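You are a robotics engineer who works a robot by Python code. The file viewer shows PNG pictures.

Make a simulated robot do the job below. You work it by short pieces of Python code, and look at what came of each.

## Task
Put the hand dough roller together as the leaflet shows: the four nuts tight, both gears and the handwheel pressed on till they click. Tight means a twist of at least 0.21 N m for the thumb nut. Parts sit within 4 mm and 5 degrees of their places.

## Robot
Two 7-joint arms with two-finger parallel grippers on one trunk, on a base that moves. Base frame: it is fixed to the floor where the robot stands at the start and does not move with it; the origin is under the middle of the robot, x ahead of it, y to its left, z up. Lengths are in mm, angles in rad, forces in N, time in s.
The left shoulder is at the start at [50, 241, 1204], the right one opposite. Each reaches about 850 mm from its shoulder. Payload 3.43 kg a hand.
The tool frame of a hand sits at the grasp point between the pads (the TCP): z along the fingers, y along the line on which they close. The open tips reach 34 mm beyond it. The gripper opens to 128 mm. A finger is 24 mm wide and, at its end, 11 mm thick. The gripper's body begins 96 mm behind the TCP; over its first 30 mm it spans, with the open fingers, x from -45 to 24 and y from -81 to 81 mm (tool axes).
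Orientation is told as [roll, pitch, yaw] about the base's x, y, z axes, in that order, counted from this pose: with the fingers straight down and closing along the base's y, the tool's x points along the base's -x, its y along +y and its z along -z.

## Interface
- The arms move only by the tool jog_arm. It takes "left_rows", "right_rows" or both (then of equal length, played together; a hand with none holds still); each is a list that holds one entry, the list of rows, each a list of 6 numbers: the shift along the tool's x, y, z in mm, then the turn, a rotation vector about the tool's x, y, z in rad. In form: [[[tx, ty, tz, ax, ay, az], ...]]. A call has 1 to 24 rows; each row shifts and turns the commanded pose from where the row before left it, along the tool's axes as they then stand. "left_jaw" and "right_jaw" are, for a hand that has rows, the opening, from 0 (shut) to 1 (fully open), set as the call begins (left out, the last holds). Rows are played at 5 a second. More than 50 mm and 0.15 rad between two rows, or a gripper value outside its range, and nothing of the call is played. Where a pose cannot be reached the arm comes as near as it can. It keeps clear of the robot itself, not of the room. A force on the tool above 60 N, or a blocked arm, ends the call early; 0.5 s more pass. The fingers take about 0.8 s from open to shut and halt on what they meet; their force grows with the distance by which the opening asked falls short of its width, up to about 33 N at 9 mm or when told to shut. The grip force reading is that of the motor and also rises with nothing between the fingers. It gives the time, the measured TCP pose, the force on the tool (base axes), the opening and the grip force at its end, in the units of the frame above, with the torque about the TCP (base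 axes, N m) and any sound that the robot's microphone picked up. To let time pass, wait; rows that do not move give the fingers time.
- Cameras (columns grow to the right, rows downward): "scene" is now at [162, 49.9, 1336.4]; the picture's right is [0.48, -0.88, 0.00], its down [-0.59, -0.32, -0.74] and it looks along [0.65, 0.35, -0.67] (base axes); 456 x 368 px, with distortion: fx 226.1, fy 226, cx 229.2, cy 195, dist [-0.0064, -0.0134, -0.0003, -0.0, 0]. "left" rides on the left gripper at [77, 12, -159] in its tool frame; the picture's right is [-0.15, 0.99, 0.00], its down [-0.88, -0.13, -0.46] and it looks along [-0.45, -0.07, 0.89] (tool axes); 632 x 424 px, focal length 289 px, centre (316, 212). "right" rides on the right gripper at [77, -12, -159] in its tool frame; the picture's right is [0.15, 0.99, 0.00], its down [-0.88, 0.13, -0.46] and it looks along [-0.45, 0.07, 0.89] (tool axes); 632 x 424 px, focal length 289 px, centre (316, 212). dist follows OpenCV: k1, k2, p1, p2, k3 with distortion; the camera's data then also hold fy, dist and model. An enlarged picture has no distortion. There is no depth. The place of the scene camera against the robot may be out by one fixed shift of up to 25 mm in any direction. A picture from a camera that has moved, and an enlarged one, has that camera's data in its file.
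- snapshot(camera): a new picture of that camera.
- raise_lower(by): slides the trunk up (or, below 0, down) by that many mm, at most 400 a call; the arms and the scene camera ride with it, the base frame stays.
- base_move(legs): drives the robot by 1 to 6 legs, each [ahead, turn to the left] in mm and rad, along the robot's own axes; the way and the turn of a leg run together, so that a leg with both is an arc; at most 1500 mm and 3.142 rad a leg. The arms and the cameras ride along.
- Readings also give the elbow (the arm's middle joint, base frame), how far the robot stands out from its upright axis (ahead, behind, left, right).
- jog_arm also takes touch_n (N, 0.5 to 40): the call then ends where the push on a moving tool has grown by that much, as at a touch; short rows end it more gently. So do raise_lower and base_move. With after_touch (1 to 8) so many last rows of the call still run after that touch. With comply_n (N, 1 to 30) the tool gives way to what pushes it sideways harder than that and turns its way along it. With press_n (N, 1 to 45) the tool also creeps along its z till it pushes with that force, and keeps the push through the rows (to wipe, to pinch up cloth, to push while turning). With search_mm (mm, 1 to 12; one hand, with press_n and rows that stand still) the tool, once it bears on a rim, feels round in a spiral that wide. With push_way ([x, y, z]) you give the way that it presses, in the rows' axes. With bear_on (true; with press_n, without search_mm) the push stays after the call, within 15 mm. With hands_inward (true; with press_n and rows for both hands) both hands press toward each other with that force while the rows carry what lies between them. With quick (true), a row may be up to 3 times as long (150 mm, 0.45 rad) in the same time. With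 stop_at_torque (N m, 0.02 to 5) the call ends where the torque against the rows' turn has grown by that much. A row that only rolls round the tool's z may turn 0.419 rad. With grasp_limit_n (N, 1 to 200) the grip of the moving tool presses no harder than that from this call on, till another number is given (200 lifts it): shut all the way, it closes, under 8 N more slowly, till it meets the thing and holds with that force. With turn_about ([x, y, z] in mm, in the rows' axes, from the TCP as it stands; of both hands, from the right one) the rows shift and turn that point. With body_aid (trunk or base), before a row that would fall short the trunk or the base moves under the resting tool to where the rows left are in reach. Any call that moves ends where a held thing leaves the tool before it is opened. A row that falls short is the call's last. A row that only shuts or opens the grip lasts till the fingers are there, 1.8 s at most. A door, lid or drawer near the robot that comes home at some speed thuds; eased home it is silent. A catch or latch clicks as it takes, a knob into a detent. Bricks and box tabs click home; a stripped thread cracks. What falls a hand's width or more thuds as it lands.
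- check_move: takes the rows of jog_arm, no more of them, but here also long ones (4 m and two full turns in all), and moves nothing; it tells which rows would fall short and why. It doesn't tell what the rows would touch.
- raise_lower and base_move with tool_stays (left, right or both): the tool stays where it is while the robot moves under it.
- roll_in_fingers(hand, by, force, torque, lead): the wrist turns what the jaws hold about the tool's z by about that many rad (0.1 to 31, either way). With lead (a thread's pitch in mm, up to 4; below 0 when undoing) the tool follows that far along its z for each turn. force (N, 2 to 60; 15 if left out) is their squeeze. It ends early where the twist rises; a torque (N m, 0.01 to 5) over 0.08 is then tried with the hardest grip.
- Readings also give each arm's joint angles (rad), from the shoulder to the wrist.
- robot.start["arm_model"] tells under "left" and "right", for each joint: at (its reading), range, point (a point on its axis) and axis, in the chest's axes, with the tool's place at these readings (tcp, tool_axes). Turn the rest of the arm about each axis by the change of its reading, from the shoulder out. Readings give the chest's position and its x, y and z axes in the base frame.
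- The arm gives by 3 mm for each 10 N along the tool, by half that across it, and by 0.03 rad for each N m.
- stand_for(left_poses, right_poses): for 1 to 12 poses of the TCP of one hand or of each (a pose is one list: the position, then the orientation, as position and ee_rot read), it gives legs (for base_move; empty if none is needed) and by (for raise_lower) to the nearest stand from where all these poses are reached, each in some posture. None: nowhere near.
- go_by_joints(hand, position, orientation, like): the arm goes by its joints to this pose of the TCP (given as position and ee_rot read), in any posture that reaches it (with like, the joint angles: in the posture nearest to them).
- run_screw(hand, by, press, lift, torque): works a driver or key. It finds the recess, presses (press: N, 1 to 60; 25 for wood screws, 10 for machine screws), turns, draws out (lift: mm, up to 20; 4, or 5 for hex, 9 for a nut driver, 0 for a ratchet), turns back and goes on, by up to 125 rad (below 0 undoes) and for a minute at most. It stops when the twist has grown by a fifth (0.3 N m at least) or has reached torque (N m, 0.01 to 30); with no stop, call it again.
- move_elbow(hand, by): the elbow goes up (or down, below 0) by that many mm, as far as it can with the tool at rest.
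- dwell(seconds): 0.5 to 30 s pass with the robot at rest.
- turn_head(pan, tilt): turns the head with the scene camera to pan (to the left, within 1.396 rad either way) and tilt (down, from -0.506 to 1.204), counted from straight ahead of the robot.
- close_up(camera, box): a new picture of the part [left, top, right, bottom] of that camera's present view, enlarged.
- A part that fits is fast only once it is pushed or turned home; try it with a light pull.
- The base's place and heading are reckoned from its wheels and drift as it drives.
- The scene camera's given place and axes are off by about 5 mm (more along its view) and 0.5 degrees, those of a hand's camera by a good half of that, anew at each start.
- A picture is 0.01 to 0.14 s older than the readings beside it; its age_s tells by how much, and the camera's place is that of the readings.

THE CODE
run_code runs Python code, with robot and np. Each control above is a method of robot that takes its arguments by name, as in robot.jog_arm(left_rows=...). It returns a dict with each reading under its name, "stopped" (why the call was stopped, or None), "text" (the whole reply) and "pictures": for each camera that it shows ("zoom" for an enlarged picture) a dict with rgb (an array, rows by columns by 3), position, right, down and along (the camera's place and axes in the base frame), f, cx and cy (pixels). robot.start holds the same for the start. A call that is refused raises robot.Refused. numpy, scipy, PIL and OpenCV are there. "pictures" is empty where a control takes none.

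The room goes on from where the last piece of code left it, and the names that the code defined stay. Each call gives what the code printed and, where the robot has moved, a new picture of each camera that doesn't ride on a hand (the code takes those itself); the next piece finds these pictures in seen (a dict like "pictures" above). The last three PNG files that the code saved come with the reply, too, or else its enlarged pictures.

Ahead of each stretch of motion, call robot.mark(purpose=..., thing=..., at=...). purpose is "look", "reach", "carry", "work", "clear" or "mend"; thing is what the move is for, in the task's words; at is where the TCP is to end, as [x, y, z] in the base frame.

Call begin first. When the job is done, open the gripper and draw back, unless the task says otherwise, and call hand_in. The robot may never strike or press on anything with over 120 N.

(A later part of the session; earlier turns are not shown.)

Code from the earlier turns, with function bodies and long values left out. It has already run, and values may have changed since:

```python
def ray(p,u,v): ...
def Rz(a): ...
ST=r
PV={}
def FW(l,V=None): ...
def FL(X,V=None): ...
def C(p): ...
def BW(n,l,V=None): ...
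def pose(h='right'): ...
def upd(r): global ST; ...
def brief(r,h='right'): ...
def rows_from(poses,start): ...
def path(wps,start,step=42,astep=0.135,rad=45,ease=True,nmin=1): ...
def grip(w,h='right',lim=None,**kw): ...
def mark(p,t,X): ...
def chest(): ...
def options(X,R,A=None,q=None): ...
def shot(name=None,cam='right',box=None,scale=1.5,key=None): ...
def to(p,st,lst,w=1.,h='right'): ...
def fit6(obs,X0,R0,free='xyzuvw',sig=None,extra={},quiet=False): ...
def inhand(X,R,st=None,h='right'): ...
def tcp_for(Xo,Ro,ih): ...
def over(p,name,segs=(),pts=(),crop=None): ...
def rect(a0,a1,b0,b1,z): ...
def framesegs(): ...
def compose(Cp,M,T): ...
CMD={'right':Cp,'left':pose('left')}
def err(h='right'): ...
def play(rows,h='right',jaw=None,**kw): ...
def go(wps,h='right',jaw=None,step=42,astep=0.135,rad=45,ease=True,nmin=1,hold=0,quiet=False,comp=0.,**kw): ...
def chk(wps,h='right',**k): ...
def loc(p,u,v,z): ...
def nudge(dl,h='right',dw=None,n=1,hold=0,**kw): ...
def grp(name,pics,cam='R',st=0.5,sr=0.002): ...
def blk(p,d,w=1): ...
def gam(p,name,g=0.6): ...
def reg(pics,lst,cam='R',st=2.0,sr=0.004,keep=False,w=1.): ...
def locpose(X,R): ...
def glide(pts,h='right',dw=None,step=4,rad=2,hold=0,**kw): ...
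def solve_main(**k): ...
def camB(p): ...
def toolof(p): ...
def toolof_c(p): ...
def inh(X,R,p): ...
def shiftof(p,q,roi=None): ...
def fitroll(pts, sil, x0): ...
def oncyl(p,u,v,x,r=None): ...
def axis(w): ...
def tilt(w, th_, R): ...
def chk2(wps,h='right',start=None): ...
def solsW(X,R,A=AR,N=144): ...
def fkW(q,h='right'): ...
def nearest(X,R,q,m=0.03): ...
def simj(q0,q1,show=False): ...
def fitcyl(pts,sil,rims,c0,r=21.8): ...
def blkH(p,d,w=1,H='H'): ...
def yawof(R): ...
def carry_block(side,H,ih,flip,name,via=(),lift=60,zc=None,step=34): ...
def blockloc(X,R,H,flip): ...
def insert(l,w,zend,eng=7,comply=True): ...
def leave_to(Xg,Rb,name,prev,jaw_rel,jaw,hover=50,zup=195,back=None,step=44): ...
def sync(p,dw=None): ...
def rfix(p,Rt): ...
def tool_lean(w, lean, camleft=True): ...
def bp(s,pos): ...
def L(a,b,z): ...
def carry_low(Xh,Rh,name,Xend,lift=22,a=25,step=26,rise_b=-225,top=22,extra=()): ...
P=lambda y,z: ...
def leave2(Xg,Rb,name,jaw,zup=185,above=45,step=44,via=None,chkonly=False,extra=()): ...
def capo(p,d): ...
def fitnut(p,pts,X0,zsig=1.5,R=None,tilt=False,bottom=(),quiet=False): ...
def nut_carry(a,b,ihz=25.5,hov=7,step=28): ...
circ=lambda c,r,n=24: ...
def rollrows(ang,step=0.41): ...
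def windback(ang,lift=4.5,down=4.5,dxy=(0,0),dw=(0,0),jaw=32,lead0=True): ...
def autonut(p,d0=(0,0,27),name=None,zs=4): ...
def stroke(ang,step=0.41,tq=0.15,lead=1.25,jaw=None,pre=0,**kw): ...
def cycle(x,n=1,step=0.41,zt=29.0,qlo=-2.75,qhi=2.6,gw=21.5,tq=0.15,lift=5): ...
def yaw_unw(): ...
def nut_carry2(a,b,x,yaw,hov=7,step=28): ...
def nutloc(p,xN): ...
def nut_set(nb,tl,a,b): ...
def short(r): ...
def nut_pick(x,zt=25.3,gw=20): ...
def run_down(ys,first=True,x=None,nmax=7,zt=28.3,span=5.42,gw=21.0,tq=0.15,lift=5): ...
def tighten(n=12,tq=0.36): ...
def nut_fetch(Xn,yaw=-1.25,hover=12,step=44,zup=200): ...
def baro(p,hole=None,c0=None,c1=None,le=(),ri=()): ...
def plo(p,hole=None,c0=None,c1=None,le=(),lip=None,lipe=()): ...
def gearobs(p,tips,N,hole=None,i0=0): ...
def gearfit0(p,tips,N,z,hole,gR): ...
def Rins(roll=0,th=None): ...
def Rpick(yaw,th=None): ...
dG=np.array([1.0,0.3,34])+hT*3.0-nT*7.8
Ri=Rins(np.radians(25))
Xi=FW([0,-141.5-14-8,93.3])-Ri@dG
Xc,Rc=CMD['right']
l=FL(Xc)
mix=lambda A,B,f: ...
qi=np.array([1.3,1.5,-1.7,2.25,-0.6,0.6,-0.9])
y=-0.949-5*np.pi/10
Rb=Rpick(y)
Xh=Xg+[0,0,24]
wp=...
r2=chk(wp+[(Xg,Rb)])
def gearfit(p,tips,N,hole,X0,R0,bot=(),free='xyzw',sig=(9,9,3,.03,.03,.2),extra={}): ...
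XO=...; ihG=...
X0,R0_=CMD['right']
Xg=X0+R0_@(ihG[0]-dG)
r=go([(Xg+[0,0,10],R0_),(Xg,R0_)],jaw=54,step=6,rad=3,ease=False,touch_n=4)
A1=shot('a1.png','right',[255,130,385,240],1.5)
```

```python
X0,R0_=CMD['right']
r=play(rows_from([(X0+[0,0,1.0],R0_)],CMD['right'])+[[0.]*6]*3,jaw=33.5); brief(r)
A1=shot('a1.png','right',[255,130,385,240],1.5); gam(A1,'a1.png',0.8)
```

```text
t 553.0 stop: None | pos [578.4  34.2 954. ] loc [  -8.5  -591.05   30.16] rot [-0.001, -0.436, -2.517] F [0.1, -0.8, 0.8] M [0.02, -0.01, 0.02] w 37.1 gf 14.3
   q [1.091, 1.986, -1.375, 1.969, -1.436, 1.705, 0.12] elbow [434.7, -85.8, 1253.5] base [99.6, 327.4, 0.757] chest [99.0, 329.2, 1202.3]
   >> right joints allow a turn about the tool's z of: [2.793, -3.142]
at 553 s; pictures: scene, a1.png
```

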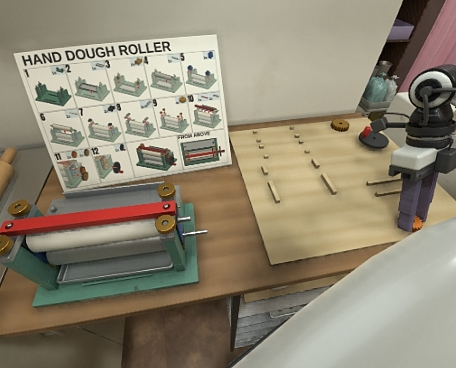

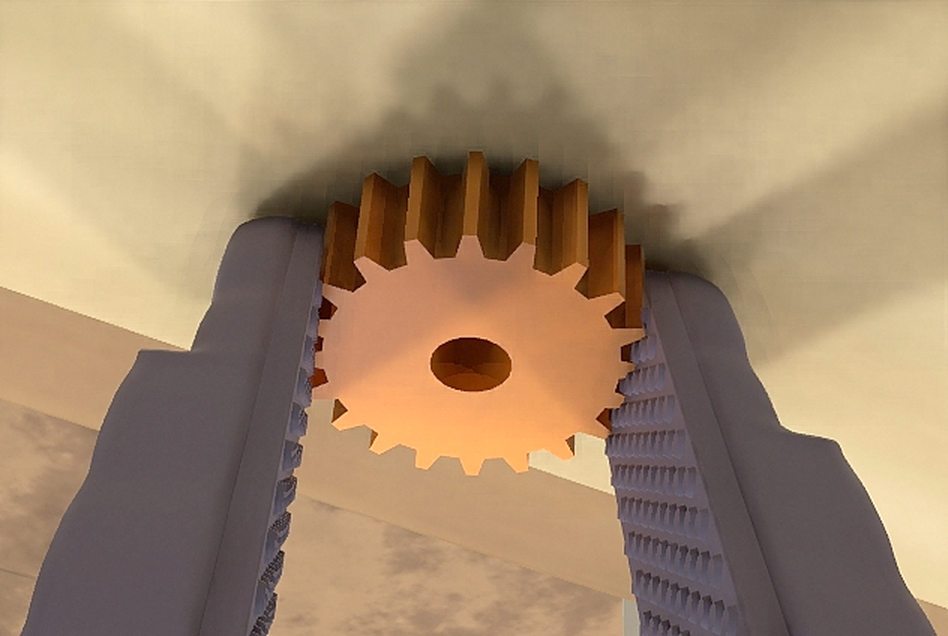

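```python
r=grip(28)
A1=shot('a0.png','right',[255,130,385,240],1.5); gam(A1,'a0.png',0.8)
XO,RO_,ihG,ph=gearfit(A1,[(469,236),(529,244),(582,265),(625,296),None,None,None,None,(568,457),(521,471),(471,476),(422,468),(375,451),(336,425),None,None,None,(326,286),(360,258),(411,240)],20,(471,364),XO,np.eye(3),bot=[(0,(476,151)),(1,(532,159)),(2,(583,180)),(19,(420,155)),(18,(370,174))])
Ri=Rins(np.radians(25)); Xi=FW([0,-141.5-14-9,93.3])-Ri@ihG[0]
X0,R0_=CMD['right']
wp=[(X0+[0,0,26],R0_),(FW([10,-470,FL(X0)[2]+34]),mix(R0_,Ri,.3)),(FW([15,-270,FL(Xi)[2]-8]),mix(R0_,Ri,.93)),(Xi+Rz(PV['fyaw'])@[0,-25,0],Ri),(Xi,Ri)]
r=chk(wp+[(Xi+Rz(PV['fyaw'])@[0,32,0],Ri)],step=24,astep=0.12)
if 'every row' in r['text'] and ST['right_width']>34:
    mark('carry','orange gear',Xi+Rz(PV['fyaw'])@[0,12,0]); r=go(wp,rad=[12,50,40,12],step=24,astep=0.12)
    A0=shot('a1.png','right',None,1.5); gam(A0,'a1.png',0.7)
    A5=shot('a5.png','scene',[150,185,230,260],1.5); gam(A5,'a5.png',0.7)
```

```text
t 553.8 stop: None | pos [578.4  34.3 954. ] loc [  -8.47 -590.95   30.16] rot [-0.001, -0.436, -2.517] F [-0.8, 0.3, 0.2] M [-0.02, 0.0, 0.05] w 37.0 gf 32.2
   q [1.091, 1.986, -1.375, 1.97, -1.436, 1.705, 0.12] elbow [434.7, -85.8, 1253.5] base [99.6, 327.4, 0.757] chest [99.0, 329.2, 1202.3]
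   >> right joints allow a turn about the tool's z of: [2.793, -3.142]
fit rms 1.22 d [ 3.02 -0.14  2.76] [0.0, 0.0, 0.002] {} sd [0.264, 0.036, 0.261, 0.002]
  off ('gR*0.5877852522924729,gR*0.8090169943749476,0', 326, 286) [-4.96  0.45]
top centre in hand [ 0.94  0.38 24.48] axis in hand [0.424, 0.001, 0.906] closing line at tooth phase 0.54
21 rows: every row is in reach
t 558.2 stop: None | pos [ 472.6  424.6 1022.9] loc [   4.02 -186.76   99.06] rot [-0.836, 0.964, -2.008] F [-0.2, 1.1, 0.3] M [-0.02, -0.01, -0.01] w 37.0 gf 32.4
   q [1.559, 1.684, -1.892, 2.283, -0.539, 0.656, -1.002] elbow [504.6, -49.3, 1193.4] base [99.6, 327.4, 0.757] chest [100.3, 328.6, 1198.6]
   >> right joints allow a turn about the tool's z of: [4.014, -2.094]
   miss(loc) [ 0.36  0.33 -3.01] [0.001, 0.001, 0.005]
at 558 s; pictures: scene, a0.png, a1.png, a5.png
```

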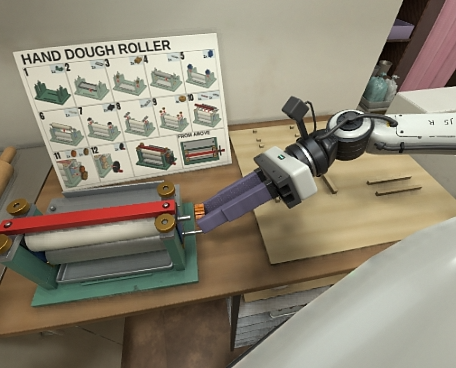

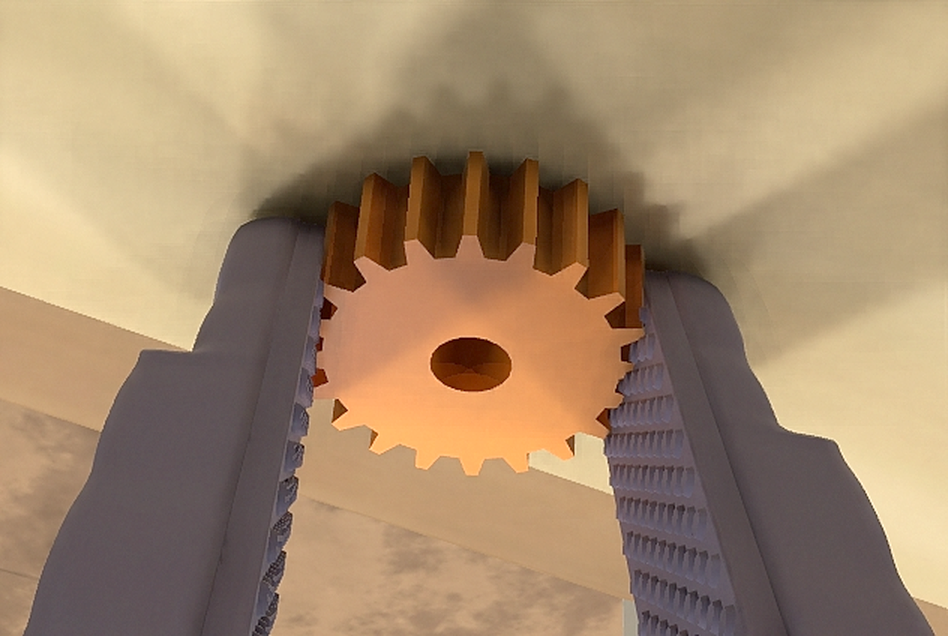

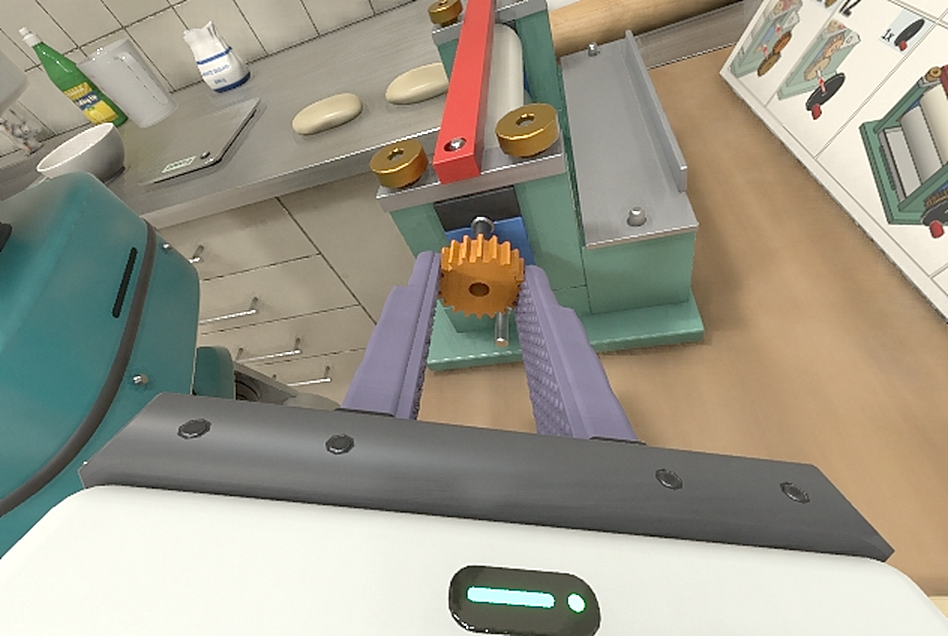

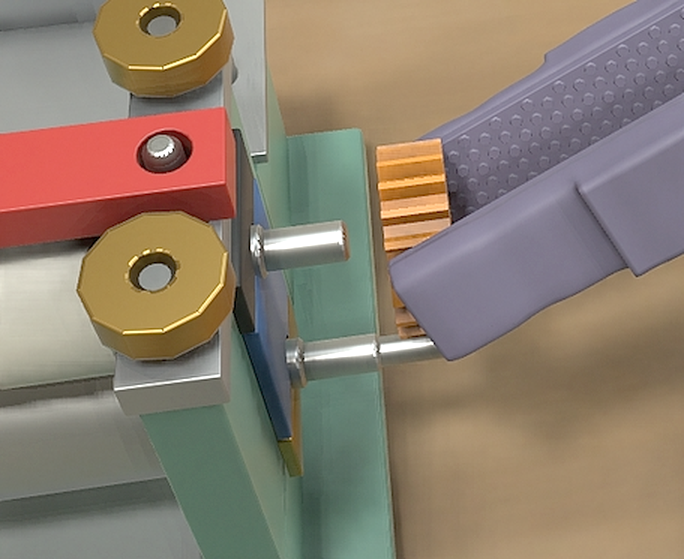

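```python
A1=shot('a1.png','right',[255,130,385,240],1.5); gam(A1,'a1.png',0.8)
A2=shot('a2.png','right',[240,60,490,250],1.5); gam(A2,'a2.png',0.8)
```

```text
at 558 s; pictures: a1.png, a2.png
```

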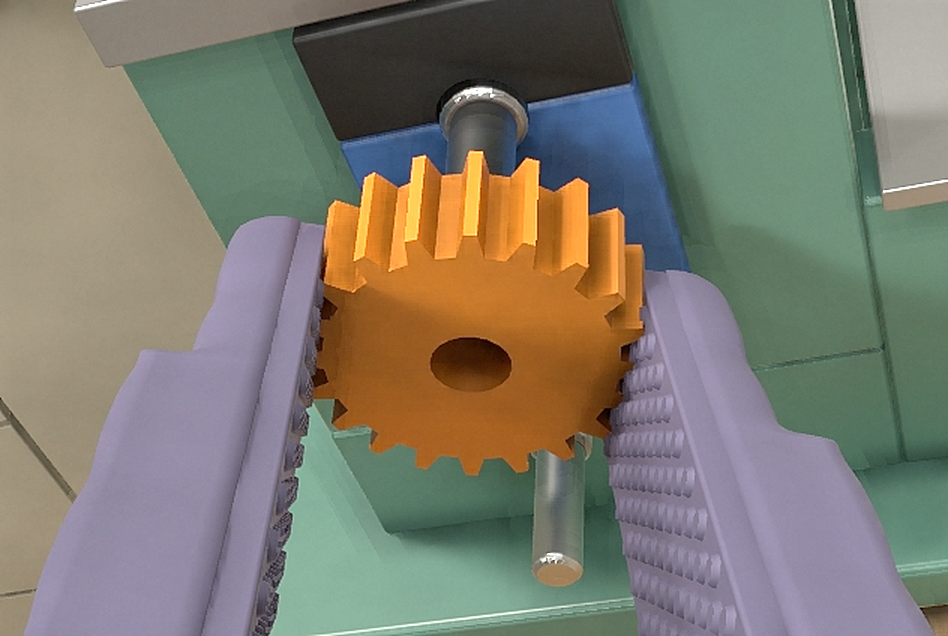

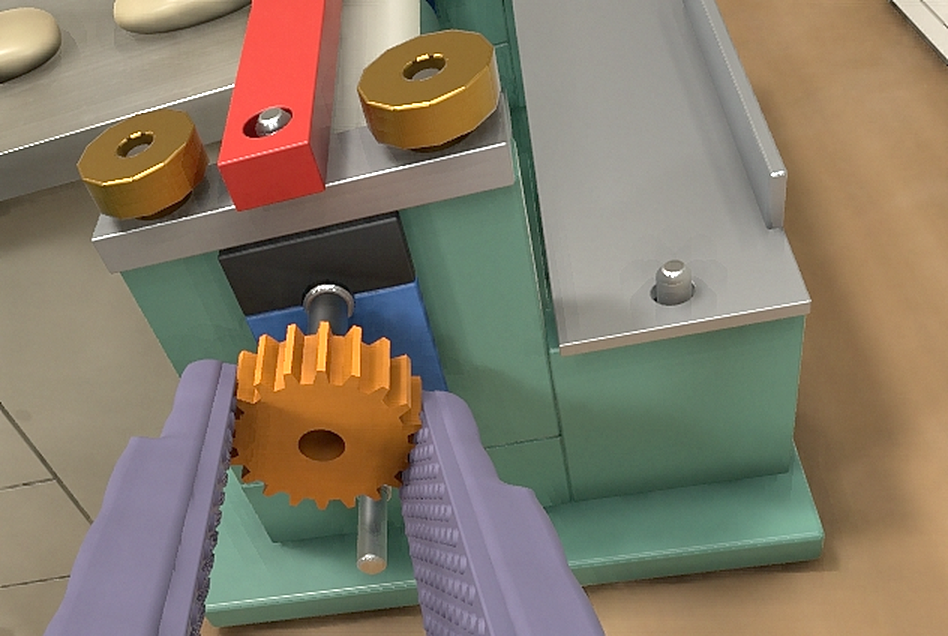

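```python
reg([A1,A2],[(A2,'ap,-sb,zpin',674,266),(A2,'ab2,-br,0',823,533),(A2,'af,-br,0',204,607),(A2,'a2,RO,0',570,502),(A1,'-a2,RO,0',386,534),(A1,'a2,RO,0',903,463),(A1,'-0.8,-165.6,46.5',558,570),(A2,'-1-cL,-110-cW,121.9',92,240),(A2,'-1+cL,-110.9-cW,121.9',506,142)])
def gearloc(p,ih,H):
    Xt,Rt=toolof_c(p); Rf=Rz(PV['fyaw']); n=-(Rt@ih[1])[:,2]; o=Xt+Rt@ih[0]; i=FL(o+n*H); nl=Rf.T@n
    print('outer face',FL(o),'inner face',i,'axis',nl.round(3).tolist()); return i,nl
gi,gn=gearloc(A1,ihG,14)
ring=lambda c,r,n=24:[FW(np.array(c)+[r*np.cos(t),0,r*np.sin(t)]) for t in np.linspace(0,2*np.pi,n+1)]
over(A1,'ov.png',segs=[ring([0,-123.3,93.3],6),ring([0,-141.5,93.3],4.6),ring([-.8,-165.1,46.5],3.55),[FW([4.6,-123,93.3]),FW([4.6,-141,93.3])],[FW([-4.6,-123,93.3]),FW([-4.6,-141,93.3])]])
reg([A5],[(A5,'-sa,-sb,zs',153,276),(A5,'sa,-sb,zs',161,25),(A5,'ab2,-br,0',360,129),(A5,'0,-141.9,93.3',347,241),(A5,'-1-cL,-110-cW,121.9',220,374)],cam='S1')
over(A5,'ov1.png',segs=[ring(gi,21.3),ring(gi+[0,-14,0],21.3),ring(gi,4.85),ring([0,-141.5,93.3],4.6)])
```

```text
rms 1.51
  off  af,-br,0 (204, 607) [-3.54  0.83]
  off  -0.8,-165.6,46.5 (558, 570) [-0.31  4.04]
h44 cam shift loc [ 0.49 -2.88 -0.47] rot [0.0023, -0.0014, -0.0008]
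outer face [  -0.14 -165.05   90.45] inner face [  -0.21 -151.05   90.54] axis [-0.005, 1.0, 0.006]
rms 0.5
h45 cam shift loc [ 0.19 -0.09 -3.16] rot [0.004, -0.0014, -0.0001]
at 558 s; pictures: ov.png, ov1.png
```

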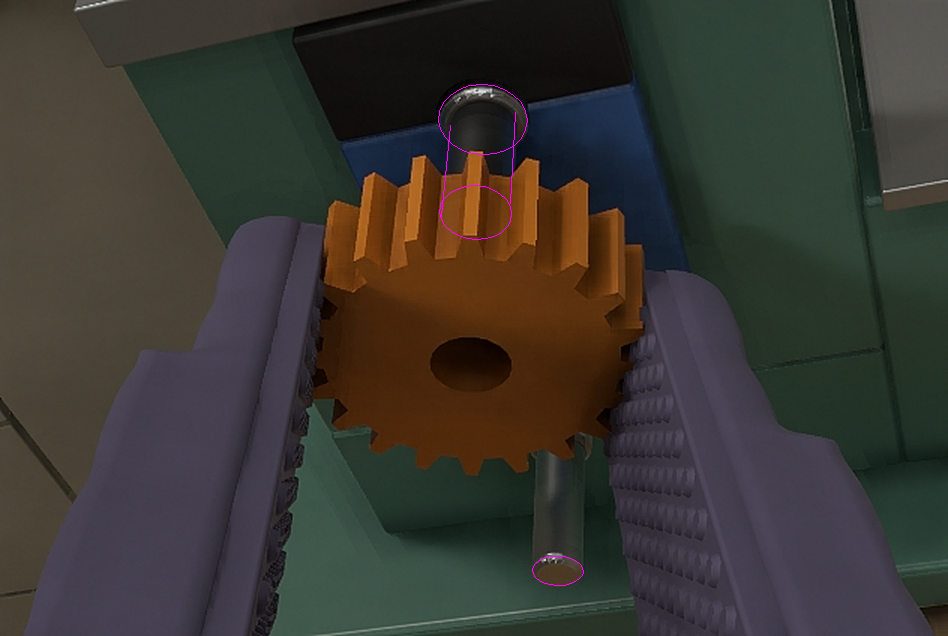

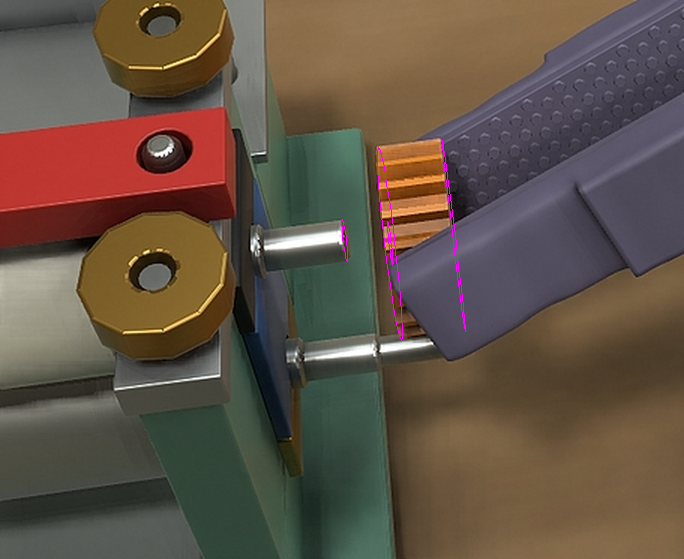

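```python
M0=pose()
r=glide([(0.2,4,2.8),(0.2,17,2.8)],touch_n=3,step=3)
A1=shot('a1.png','right',[255,130,385,240],1.5); gam(A1,'a1.png',0.8)
A5=shot('a5.png','scene',[150,185,230,260],1.5); gam(A5,'a5.png',0.7)
```

```text
t 559.9 stop: None | pos [ 467.7  441.3 1026.7] loc [   4.2  -169.35  102.86] rot [-0.833, 0.963, -2.009] F [-0.1, -0.1, -0.9] M [0.0, -0.02, 0.03] w 37.0 gf 31.8
   q [1.555, 1.634, -1.876, 2.29, -0.56, 0.609, -0.951] elbow [515.9, -40.6, 1193.2] base [99.6, 327.4, 0.757] chest [100.4, 328.5, 1198.6]
   >> right joints allow a turn about the tool's z of: [4.014, -2.094]
   moved(loc) [ 0.18 17.4   3.8 ] [-0.002, -0.001, -0.003] F loc [-0.12 -0.07 -0.9 ] M loc [-0.01 -0.02  0.03]
at 560 s; pictures: scene, a1.png, a5.png
```

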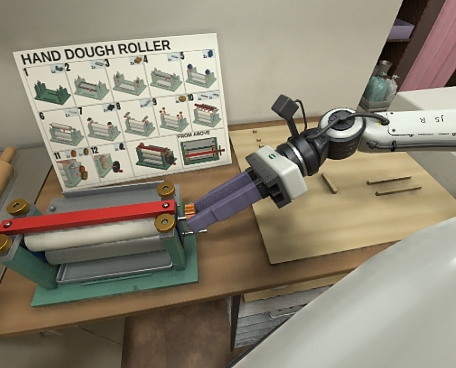

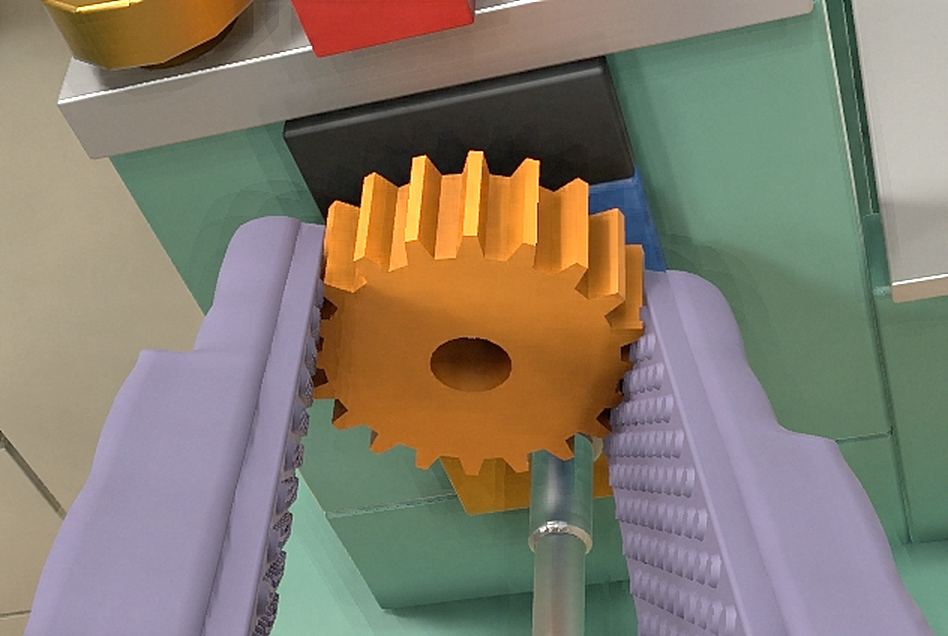

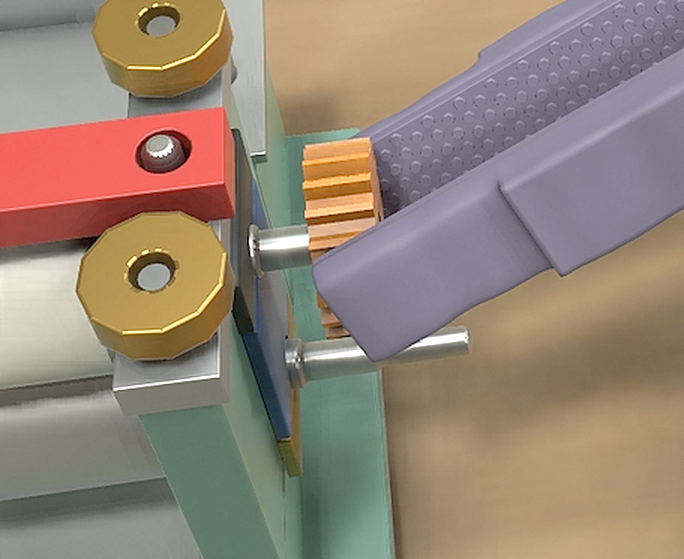

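```python
mark('work','orange gear',pose()[0]+Rz(PV['fyaw'])@[0,12,0])
r=glide([(0,18,0)],touch_n=14,step=2.5)
A1=shot('a1.png','right',[255,130,385,240],1.5); gam(A1,'a1.png',0.8)
A5=shot('a5.png','scene',[150,185,230,260],1.5); gam(A5,'a5.png',0.7)
```

```text
t 561.8 stop: None | pos [ 465.4  451.7 1027.1] loc [   5.03 -158.74  103.26] rot [-0.831, 0.96, -2.006] F [3.9, -12.0, -2.6] M [-0.14, -0.06, 0.06] w 37.0 gf 32.2
   q [1.552, 1.583, -1.868, 2.292, -0.586, 0.565, -0.904] elbow [525.1, -27.3, 1194.7] base [99.6, 327.2, 0.757] chest [99.3, 326.4, 1199.2]
   >> right joints allow a turn about the tool's z of: [3.84, -2.094]
   >> heard: snap
   moved(loc) [ 0.83 10.62  0.4 ] [-0.003, 0.001, 0.001] F loc [  0.24 -12.62  -2.6 ] M loc [-0.15 -0.02  0.06]
at 562 s; pictures: scene, a1.png, a5.png
```

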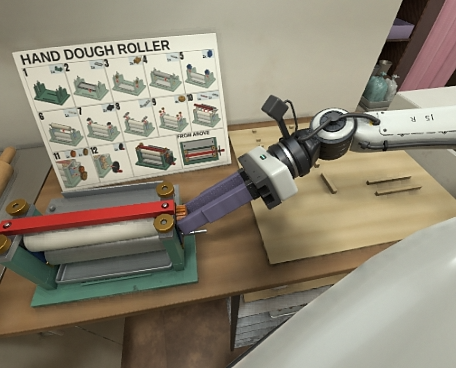

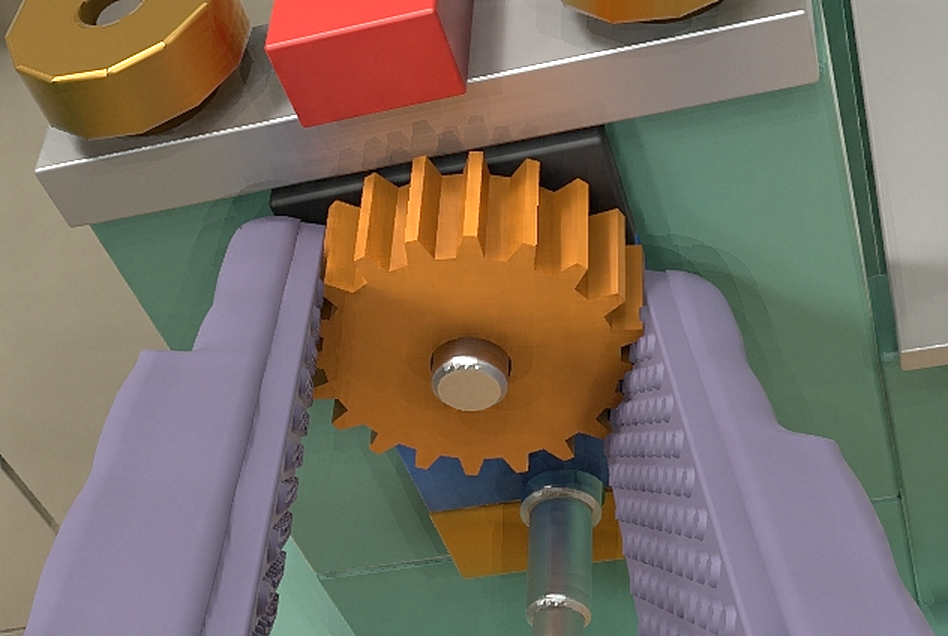

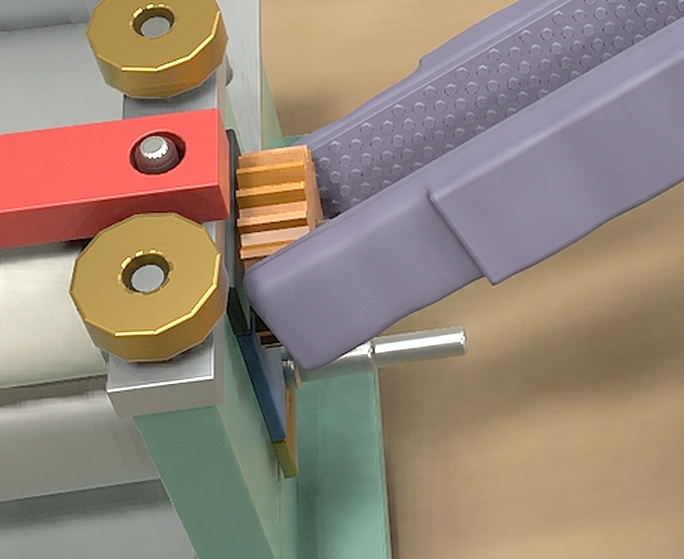

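```python
r=glide([(0,-12.5,0)],step=4.2,hold=2)
A1=shot('a1.png','right',[255,130,385,240],1.5); gam(A1,'a1.png',0.8)
A5=shot('a5.png','scene',[150,185,230,260],1.5); gam(A5,'a5.png',0.7)
```

```text
t 562.9 stop: None | pos [ 467.9  446.2 1027.2] loc [   5.82 -164.73  103.36] rot [-0.832, 0.963, -2.006] F [-0.3, 2.2, -3.4] M [-0.09, -0.06, -0.02] w 37.0 gf 32.0
   q [1.545, 1.611, -1.864, 2.292, -0.569, 0.588, -0.934] elbow [519.8, -31.9, 1196.5] base [99.6, 327.5, 0.757] chest [99.4, 328.4, 1198.6]
   >> right joints allow a turn about the tool's z of: [3.84, -2.094]
   moved(loc) [ 0.79 -5.99  0.1 ] [0.003, -0.002, 0.001] F loc [ 0.35  2.19 -3.4 ] M loc [-0.1  -0.03 -0.02]
at 563 s; pictures: scene, a1.png, a5.png
```

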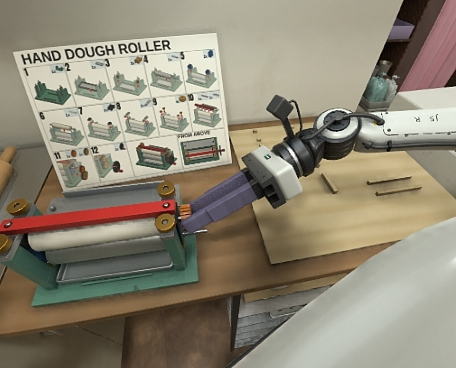

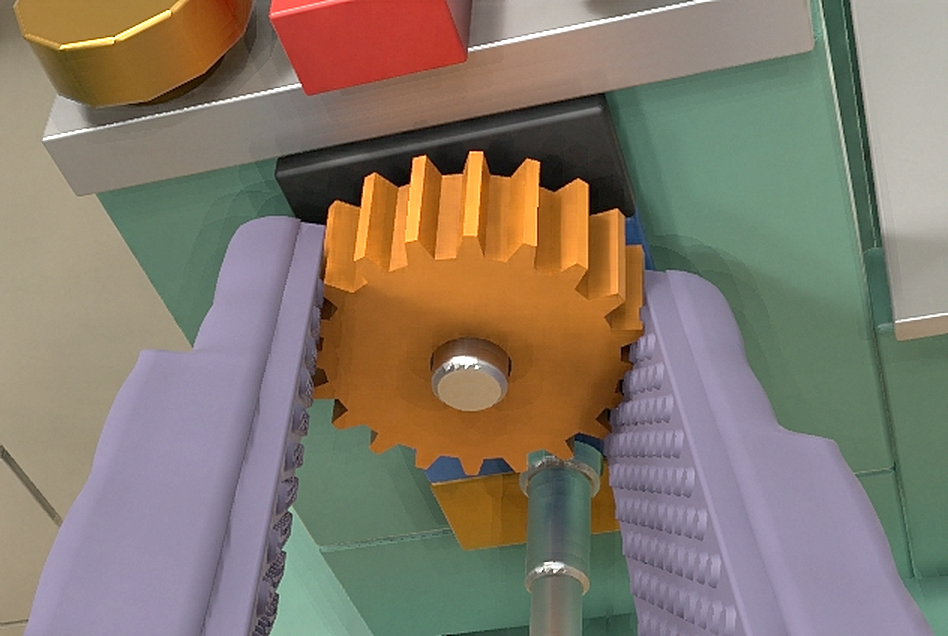

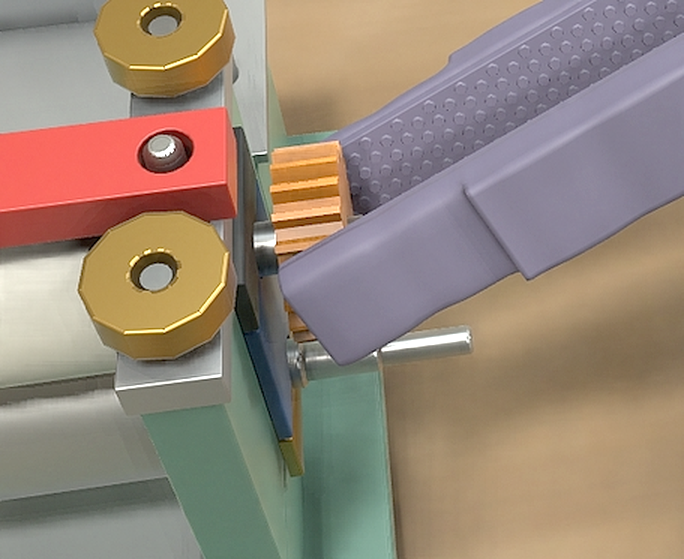

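```python
r=glide([(0,4.4,-0.6)],step=2.3)
OA=shot('a0.png','right',[255,130,385,240],1.5); gam(OA,'a0.png',0.8); ROLL_O=pose()[1].copy()
Xc,Rc=CMD['right']; l=FL(Xc); Rf=Rz(PV['fyaw'])
XBm=np.array([929.2,113.6,931.]); Ri=Rins(np.radians(22.3)); Xi=FW([-0.8,-165.1-14-8,46.5])-Ri@dG
for k in range(-8,2):
    y=1.3629+np.pi/26-np.pi/2+k*np.pi/13; Rb=Rpick(y); Xg=XBm-Rb@dG; Xh=Xg+[0,0,24]
    wp=[(Xc+Rf@[0,-40,6],Rc),(FW([110,-360,120]),mix(Rc,Rb,.4)),(Xh+[-25,25,25],mix(Rc,Rb,.92)),(Xh,Rb)]
    full=wp+[(Xg,Rb),(Xg+[0,0,40],Rb),((Xg+Xi)/2+[0,0,35],mix(Rb,Ri,.5)),(Xi+Rf@[0,-30,10],Ri),(Xi,Ri),(Xi+Rf@[0,52,0],Ri)]
    print(round(y,2),options(Xg,Rb,q=qi)[:55],'|',chk2(full)[:120])
```

```text
t 563.6 stop: None | pos [ 466.6  448.9 1027.2] loc [   5.36 -161.76  103.36] rot [-0.83, 0.96, -2.004] F [-1.2, -1.4, -3.3] M [-0.16, -0.06, 0.07] w 37.0 gf 31.9
   q [1.545, 1.602, -1.862, 2.29, -0.574, 0.583, -0.925] elbow [522.8, -27.8, 1192.7] base [99.6, 327.4, 0.757] chest [99.4, 328.0, 1198.6]
   >> right joints allow a turn about the tool's z of: [3.84, -2.094]
   moved(loc) [-0.46  2.96  0.  ] [-0.003, 0.001, 0.0] F loc [-1.56 -0.99 -3.3 ] M loc [-0.17 -0.01  0.07]
-2.02 none | right hand would fall short: row 3, 4, 5, 6, 7 (row 3: the arm is stretched; short by 54.0 mm and 0.14 rad; another post
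-1.78 none | right hand would fall short: row 3, 4, 5, 6, 7 (row 3: joint 4 at its end (1 is at the shoulder); short by 32.0 mm and 0
-1.54 none | right hand would fall short: row 3, 4, 5, 6 (row 3: the arm is stretched; short by 3.0 mm and 0.0 rad; another posture o
-1.3 near [1.73, 0.92, -2.3, 0.53, -1.44, 1.39, -1.48] best  | every row is in reach
-1.05 near [1.84, 1.08, -2.25, 0.83, -1.62, 1.33, -1.55] best | every row is in reach
-0.81 near [1.84, 1.21, -2.11, 1.02, -1.78, 1.29, -1.71] best | every row is in reach
-0.57 near [1.73, 1.33, -1.89, 1.14, -1.88, 1.26, -1.93] best | every row is in reach
-0.33 near [1.58, 1.42, -1.68, 1.2, -1.89, 1.2, -2.19] best 0 | every row is in reach
-0.09 near [1.49, 1.48, -1.58, 1.22, -1.81, 1.13, -2.49] best | every row is in reach
0.15 near [1.38, 1.52, -1.47, 1.19, -1.68, 1.07, -2.82] best | every row is in reach
at 564 s; pictures: scene, a0.png
```

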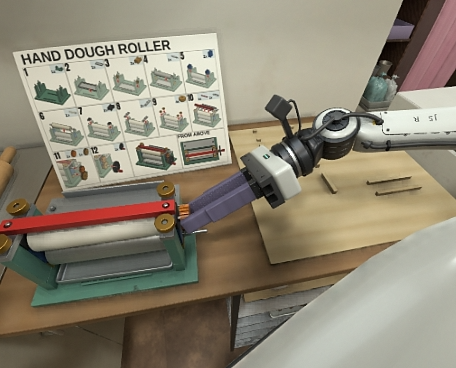

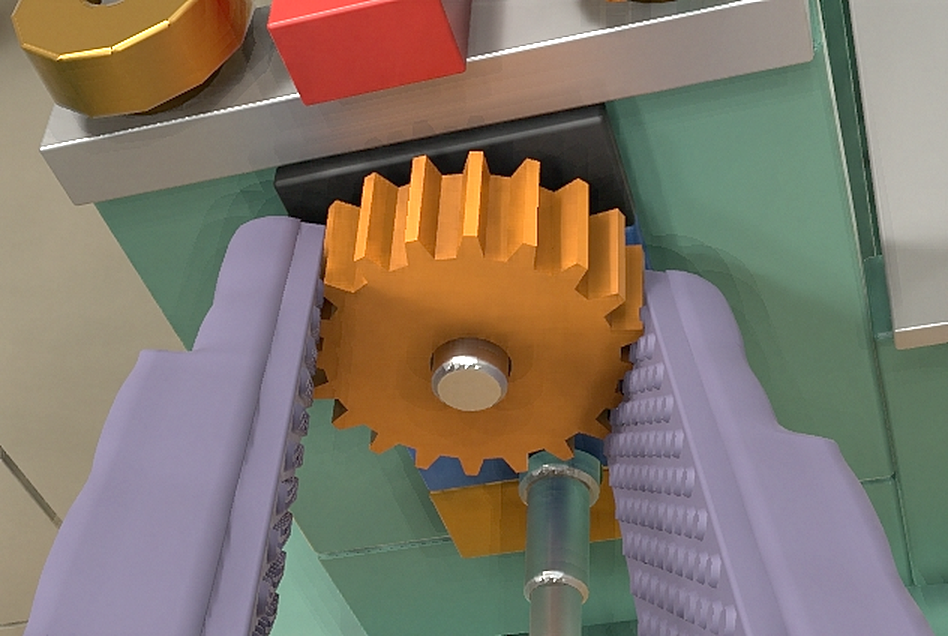

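```python
y=1.3629+np.pi/26-np.pi/2-3*np.pi/13; Rb=Rpick(y); Xg=XBm-Rb@dG; Xh=Xg+[0,0,24]; print(y)
wp=[(Xc+Rf@[0,-42,8],Rc),(FW([110,-360,120]),mix(Rc,Rb,.45)),(Xh+[-25,25,25],mix(Rc,Rb,.94)),(Xh,Rb)]
r=chk(wp+[(Xg,Rb)])
if 'every row' in r['text']:
    mark('clear','orange gear',wp[0][0]); grip(52)
    OA=shot('a0.png','right',[255,130,385,240],1.5); gam(OA,'a0.png',0.8)
    mark('reach','brown gear',Xg); r=go(wp,jaw=70,rad=[20,80,25],astep=0.14)
    A1=shot('a1.png','right',[245,115,395,245],1.5); gam(A1,'a1.png',0.8)
    A5=shot('a5.png','scene',[150,185,230,260],1.5); gam(A5,'a5.png',0.7)
```

```text
-0.8120487601775492
17 rows: every row is in reach
t 564.2 stop: None | pos [ 466.4  449.2 1027.1] loc [   5.26 -161.42  103.26] rot [-0.827, 0.963, -2.001] F [-0.3, -0.4, -0.1] M [0.01, 0.01, 0.01] w 52.0 gf 0.1
   q [1.545, 1.597, -1.861, 2.288, -0.574, 0.581, -0.922] elbow [523.9, -32.3, 1192.8] base [99.6, 327.4, 0.757] chest [99.2, 328.0, 1198.7]
   >> right joints allow a turn about the tool's z of: [3.84, -2.094]
t 568.1 stop: None | pos [920.3 122.1 979.1] loc [ 344.18 -606.56   55.26] rot [-0.001, -0.433, -0.809] F [0.7, -0.7, -1.1] M [0.02, -0.02, 0.0] w 69.9 gf 0.1
   q [1.641, 1.25, -1.709, 1.026, -1.941, 1.433, -1.758] elbow [584.4, 58.5, 1207.1] base [99.6, 327.4, 0.757] chest [99.2, 329.3, 1201.3]
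   >> right joints allow a turn about the tool's z of: [4.712, -1.222]
   miss(loc) [-1.1   1.5   0.66] [0.003, 0.002, 0.003]
at 568 s; pictures: scene, a0.png, a1.png, a5.png
```

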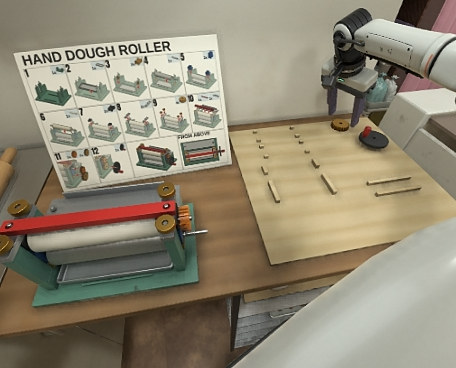

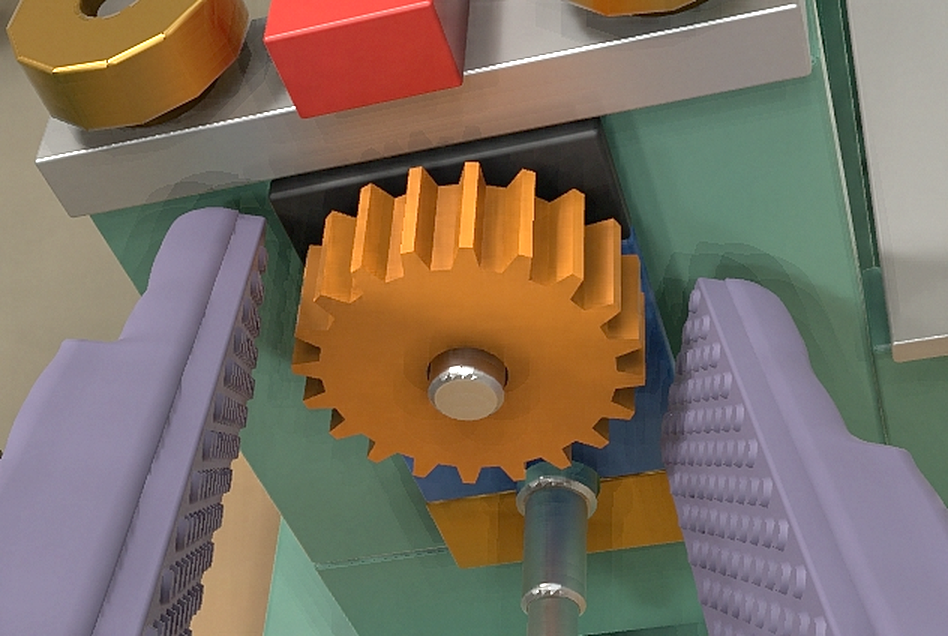

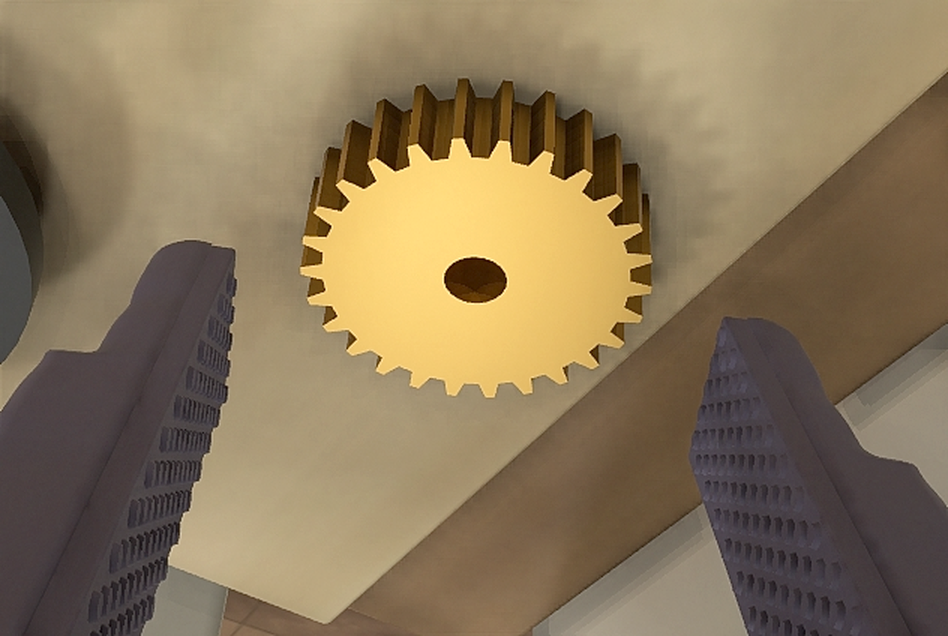

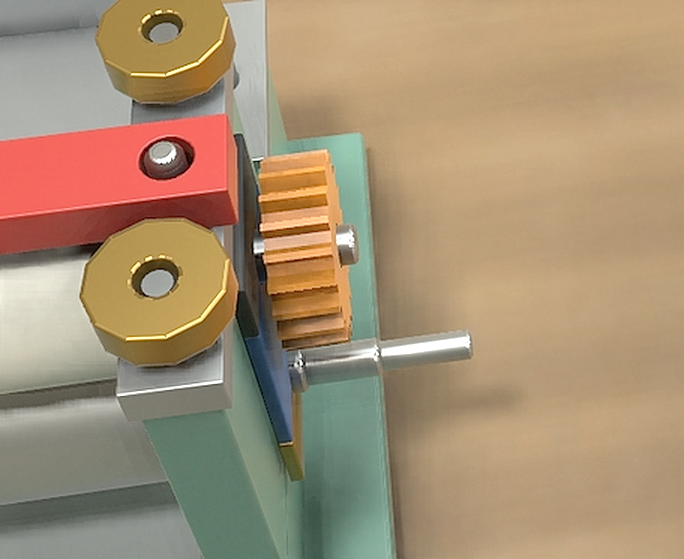

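```python
PV['gR']=27.22
XB,RB_,ihB,ph=gearfit(A1,[(458,139),(504,141),(548,152),(586,171),(618,196),(640,226),(651,258),(651,290),(640,320),(621,346),(595,367),(564,383),(528,394),(490,397),(452,395),(415,387),(381,372),(351,353),(326,329),(308,301),(300,271),(303,239),(316,208),(339,182),(372,160),(413,145)],26,(475,280),XBm,np.eye(3),bot=[(0,(463,79)),(1,(507,81)),(2,(549,92)),(25,(420,85)),(24,(381,100))],extra=dict(gH=14))
print(XB)
X0,R0_=CMD['right']; Xg=X0+R0_@(ihB[0]-dG)+[0,0,0.3]
r=go([(Xg+[0,0,10],R0_),(Xg,R0_)],jaw=66,step=6,rad=3,ease=False,touch_n=4)
up=max(0,r['right_contact_force'][2]*0.3) if r['right_contact_force'][2]>1.5 else 0
X0,R0_=CMD['right']
r=play(rows_from([(X0+[0,0,up],R0_)],CMD['right'])+[[0.]*6]*3,jaw=40); brief(r)
A1=shot('a1.png','right',[245,125,395,245],1.5); gam(A1,'a1.png',0.8)
```

```text
fit rms 0.81 d [ 0.82 -0.16  0.88] [0.0, 0.0, 0.001] {'gH': 13.89} sd [0.204, 0.041, 0.221, 0.001, 0.135]
top centre in hand [ 7.86  0.34 48.38] axis in hand [0.422, 0.0, 0.907] closing line at tooth phase 0.53
[930.12 113.26 931.88]
t 569.4 stop: None | pos [925.7 118.6 954.4] loc [ 348.33 -611.48   30.56] rot [0.001, -0.435, -0.809] F [-0.5, 0.0, 1.9] M [0.03, -0.02, 0.03] w 65.8 gf 0.1
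   q [1.581, 1.236, -1.716, 0.99, -1.922, 1.365, -1.756] elbow [584.6, 59.7, 1200.3] base [99.6, 327.4, 0.757] chest [98.9, 329.2, 1201.3]
   >> right joints allow a turn about the tool's z of: [4.712, -1.222]
   miss(loc) [ 1.74 -0.89 -0.6 ] [0.002, -0.0, 0.003]
t 570.8 stop: None | pos [925.5 118.5 954.5] loc [ 348.11 -611.52   30.66] rot [0.0, -0.435, -0.811] F [-0.9, -0.3, 0.1] M [0.05, 0.01, -0.01] w 49.8 gf 32.8
   q [1.581, 1.239, -1.716, 0.991, -1.923, 1.365, -1.754] elbow [584.6, 59.7, 1200.3] base [99.6, 327.4, 0.757] chest [99.1, 329.2, 1201.3]
   >> right joints allow a turn about the tool's z of: [4.712, -1.222]
at 571 s; pictures: scene, a1.png
```

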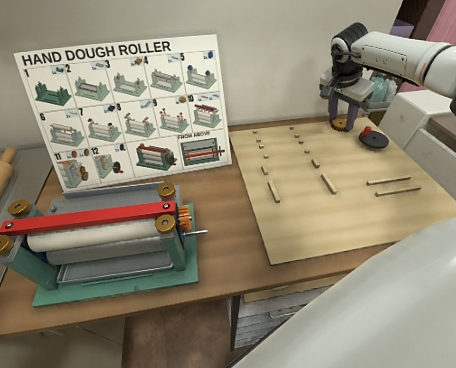

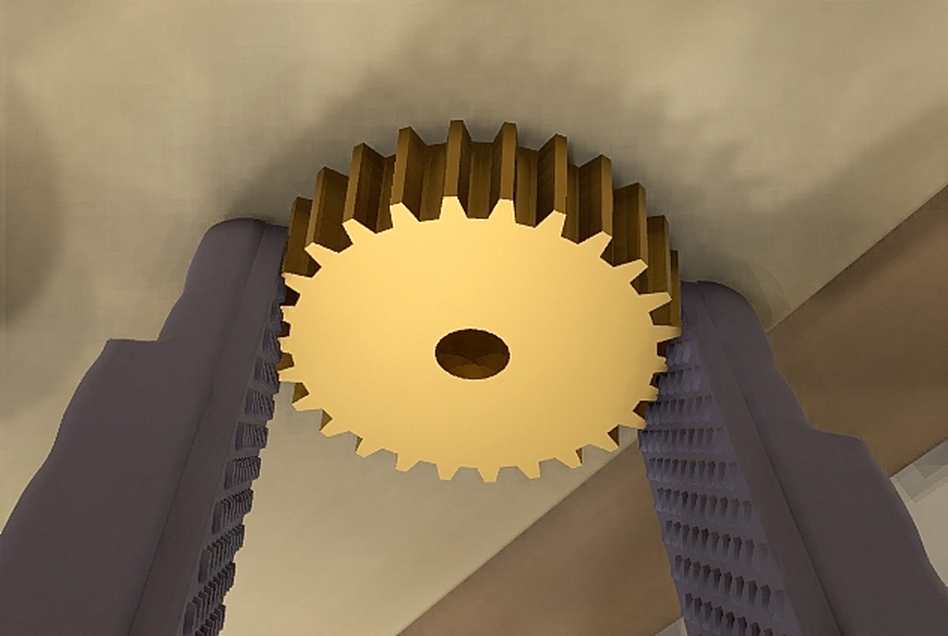

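```python
XB,RB_,ihB,ph=gearfit(A1,[(450,197),(506,199),(559,212),(606,234),(644,263),(670,298),None,None,None,None,(614,449),(577,466),(534,477),(490,482),(445,479),(402,470),(361,455),(325,434),(295,407),None,None,None,None,(307,246),(348,221),(397,204)],26,(472,354),XB,np.eye(3),bot=[(0,(457,120)),(1,(510,123)),(2,(561,135)),(25,(406,127)),(24,(359,144))])
def tooth_u(Rg,N,side):
    """place along a (in pitches) of a tooth at the mesh point; side=-1: the gear's bottom, +1: its top"""
    e=Rf.T@Rg[:,0]; return (np.arctan2(e[0],side*e[2])/(2*np.pi/N))%1
uo=tooth_u(ROLL_O@ihG[1],20,-1)
cands=[(abs((tooth_u(Rins(np.radians(ro))@ihB[1],26,1)-uo)%1-0.5),ro) for ro in np.arange(16,30,0.1)]; ro=min(cands)[1]; print('uo',uo,'roll',ro)
Ri=Rins(np.radians(ro)); Xi=FW([-0.8,-165.1-14-7,46.5+1])-Ri@ihB[0]
X0,R0_=CMD['right']
wp=[(X0+[0,0,32],R0_),(FW([260,-520,FL(X0)[2]+40]),mix(R0_,Ri,.15)),(FW([50,-300,FL(Xi)[2]+18]),mix(R0_,Ri,.8)),(Xi+Rf@[0,-25,1],Ri),(Xi,Ri)]
r=chk(wp+[(Xi+Rf@[0,52,0],Ri)],step=26,astep=0.12)
if 'every row' in r['text'] and ST['right_width']>46:
    mark('carry','brown gear',Xi+Rf@[0,35,0]); r=go(wp,rad=[14,50,50,12],step=26,astep=0.12)
    A1=shot('a1.png','right',[245,105,395,245],1.5); gam(A1,'a1.png',0.8)
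    A2=shot('a2.png','right',[220,10,500,250],1.5); gam(A2,'a2.png',0.8)
    A5=shot('a5.png','scene',[150,185,240,275],1.5); gam(A5,'a5.png',0.7)
```

```text
fit rms 0.7 d [-0.98  0.09 -0.85] [0.0, 0.0, 0.0] {} sd [0.178, 0.038, 0.181, 0.001]
top centre in hand [ 2.03  0.35 24.01] axis in hand [0.419, 0.001, 0.908] closing line at tooth phase 0.52
uo 0.06885842653381324 roll 21.500000000000078
25 rows: every row is in reach
t 575.8 stop: None | pos [478.7 402.9 980.3] loc [   3.53 -209.29   56.46] rot [-0.752, 0.998, -1.94] F [0.8, -0.2, -2.0] M [-0.05, -0.04, 0.01] w 49.8 gf 33.7
   q [1.508, 1.719, -1.998, 2.238, -0.482, 0.646, -1.267] elbow [494.0, -59.6, 1190.3] base [99.6, 327.4, 0.757] chest [100.5, 328.2, 1198.0]
   >> right joints allow a turn about the tool's z of: [4.363, -1.92]
   miss(loc) [ 1.62 -0.57  1.1 ] [-0.004, 0.004, 0.003]
at 576 s; pictures: scene, a1.png, a2.png, a5.png
```

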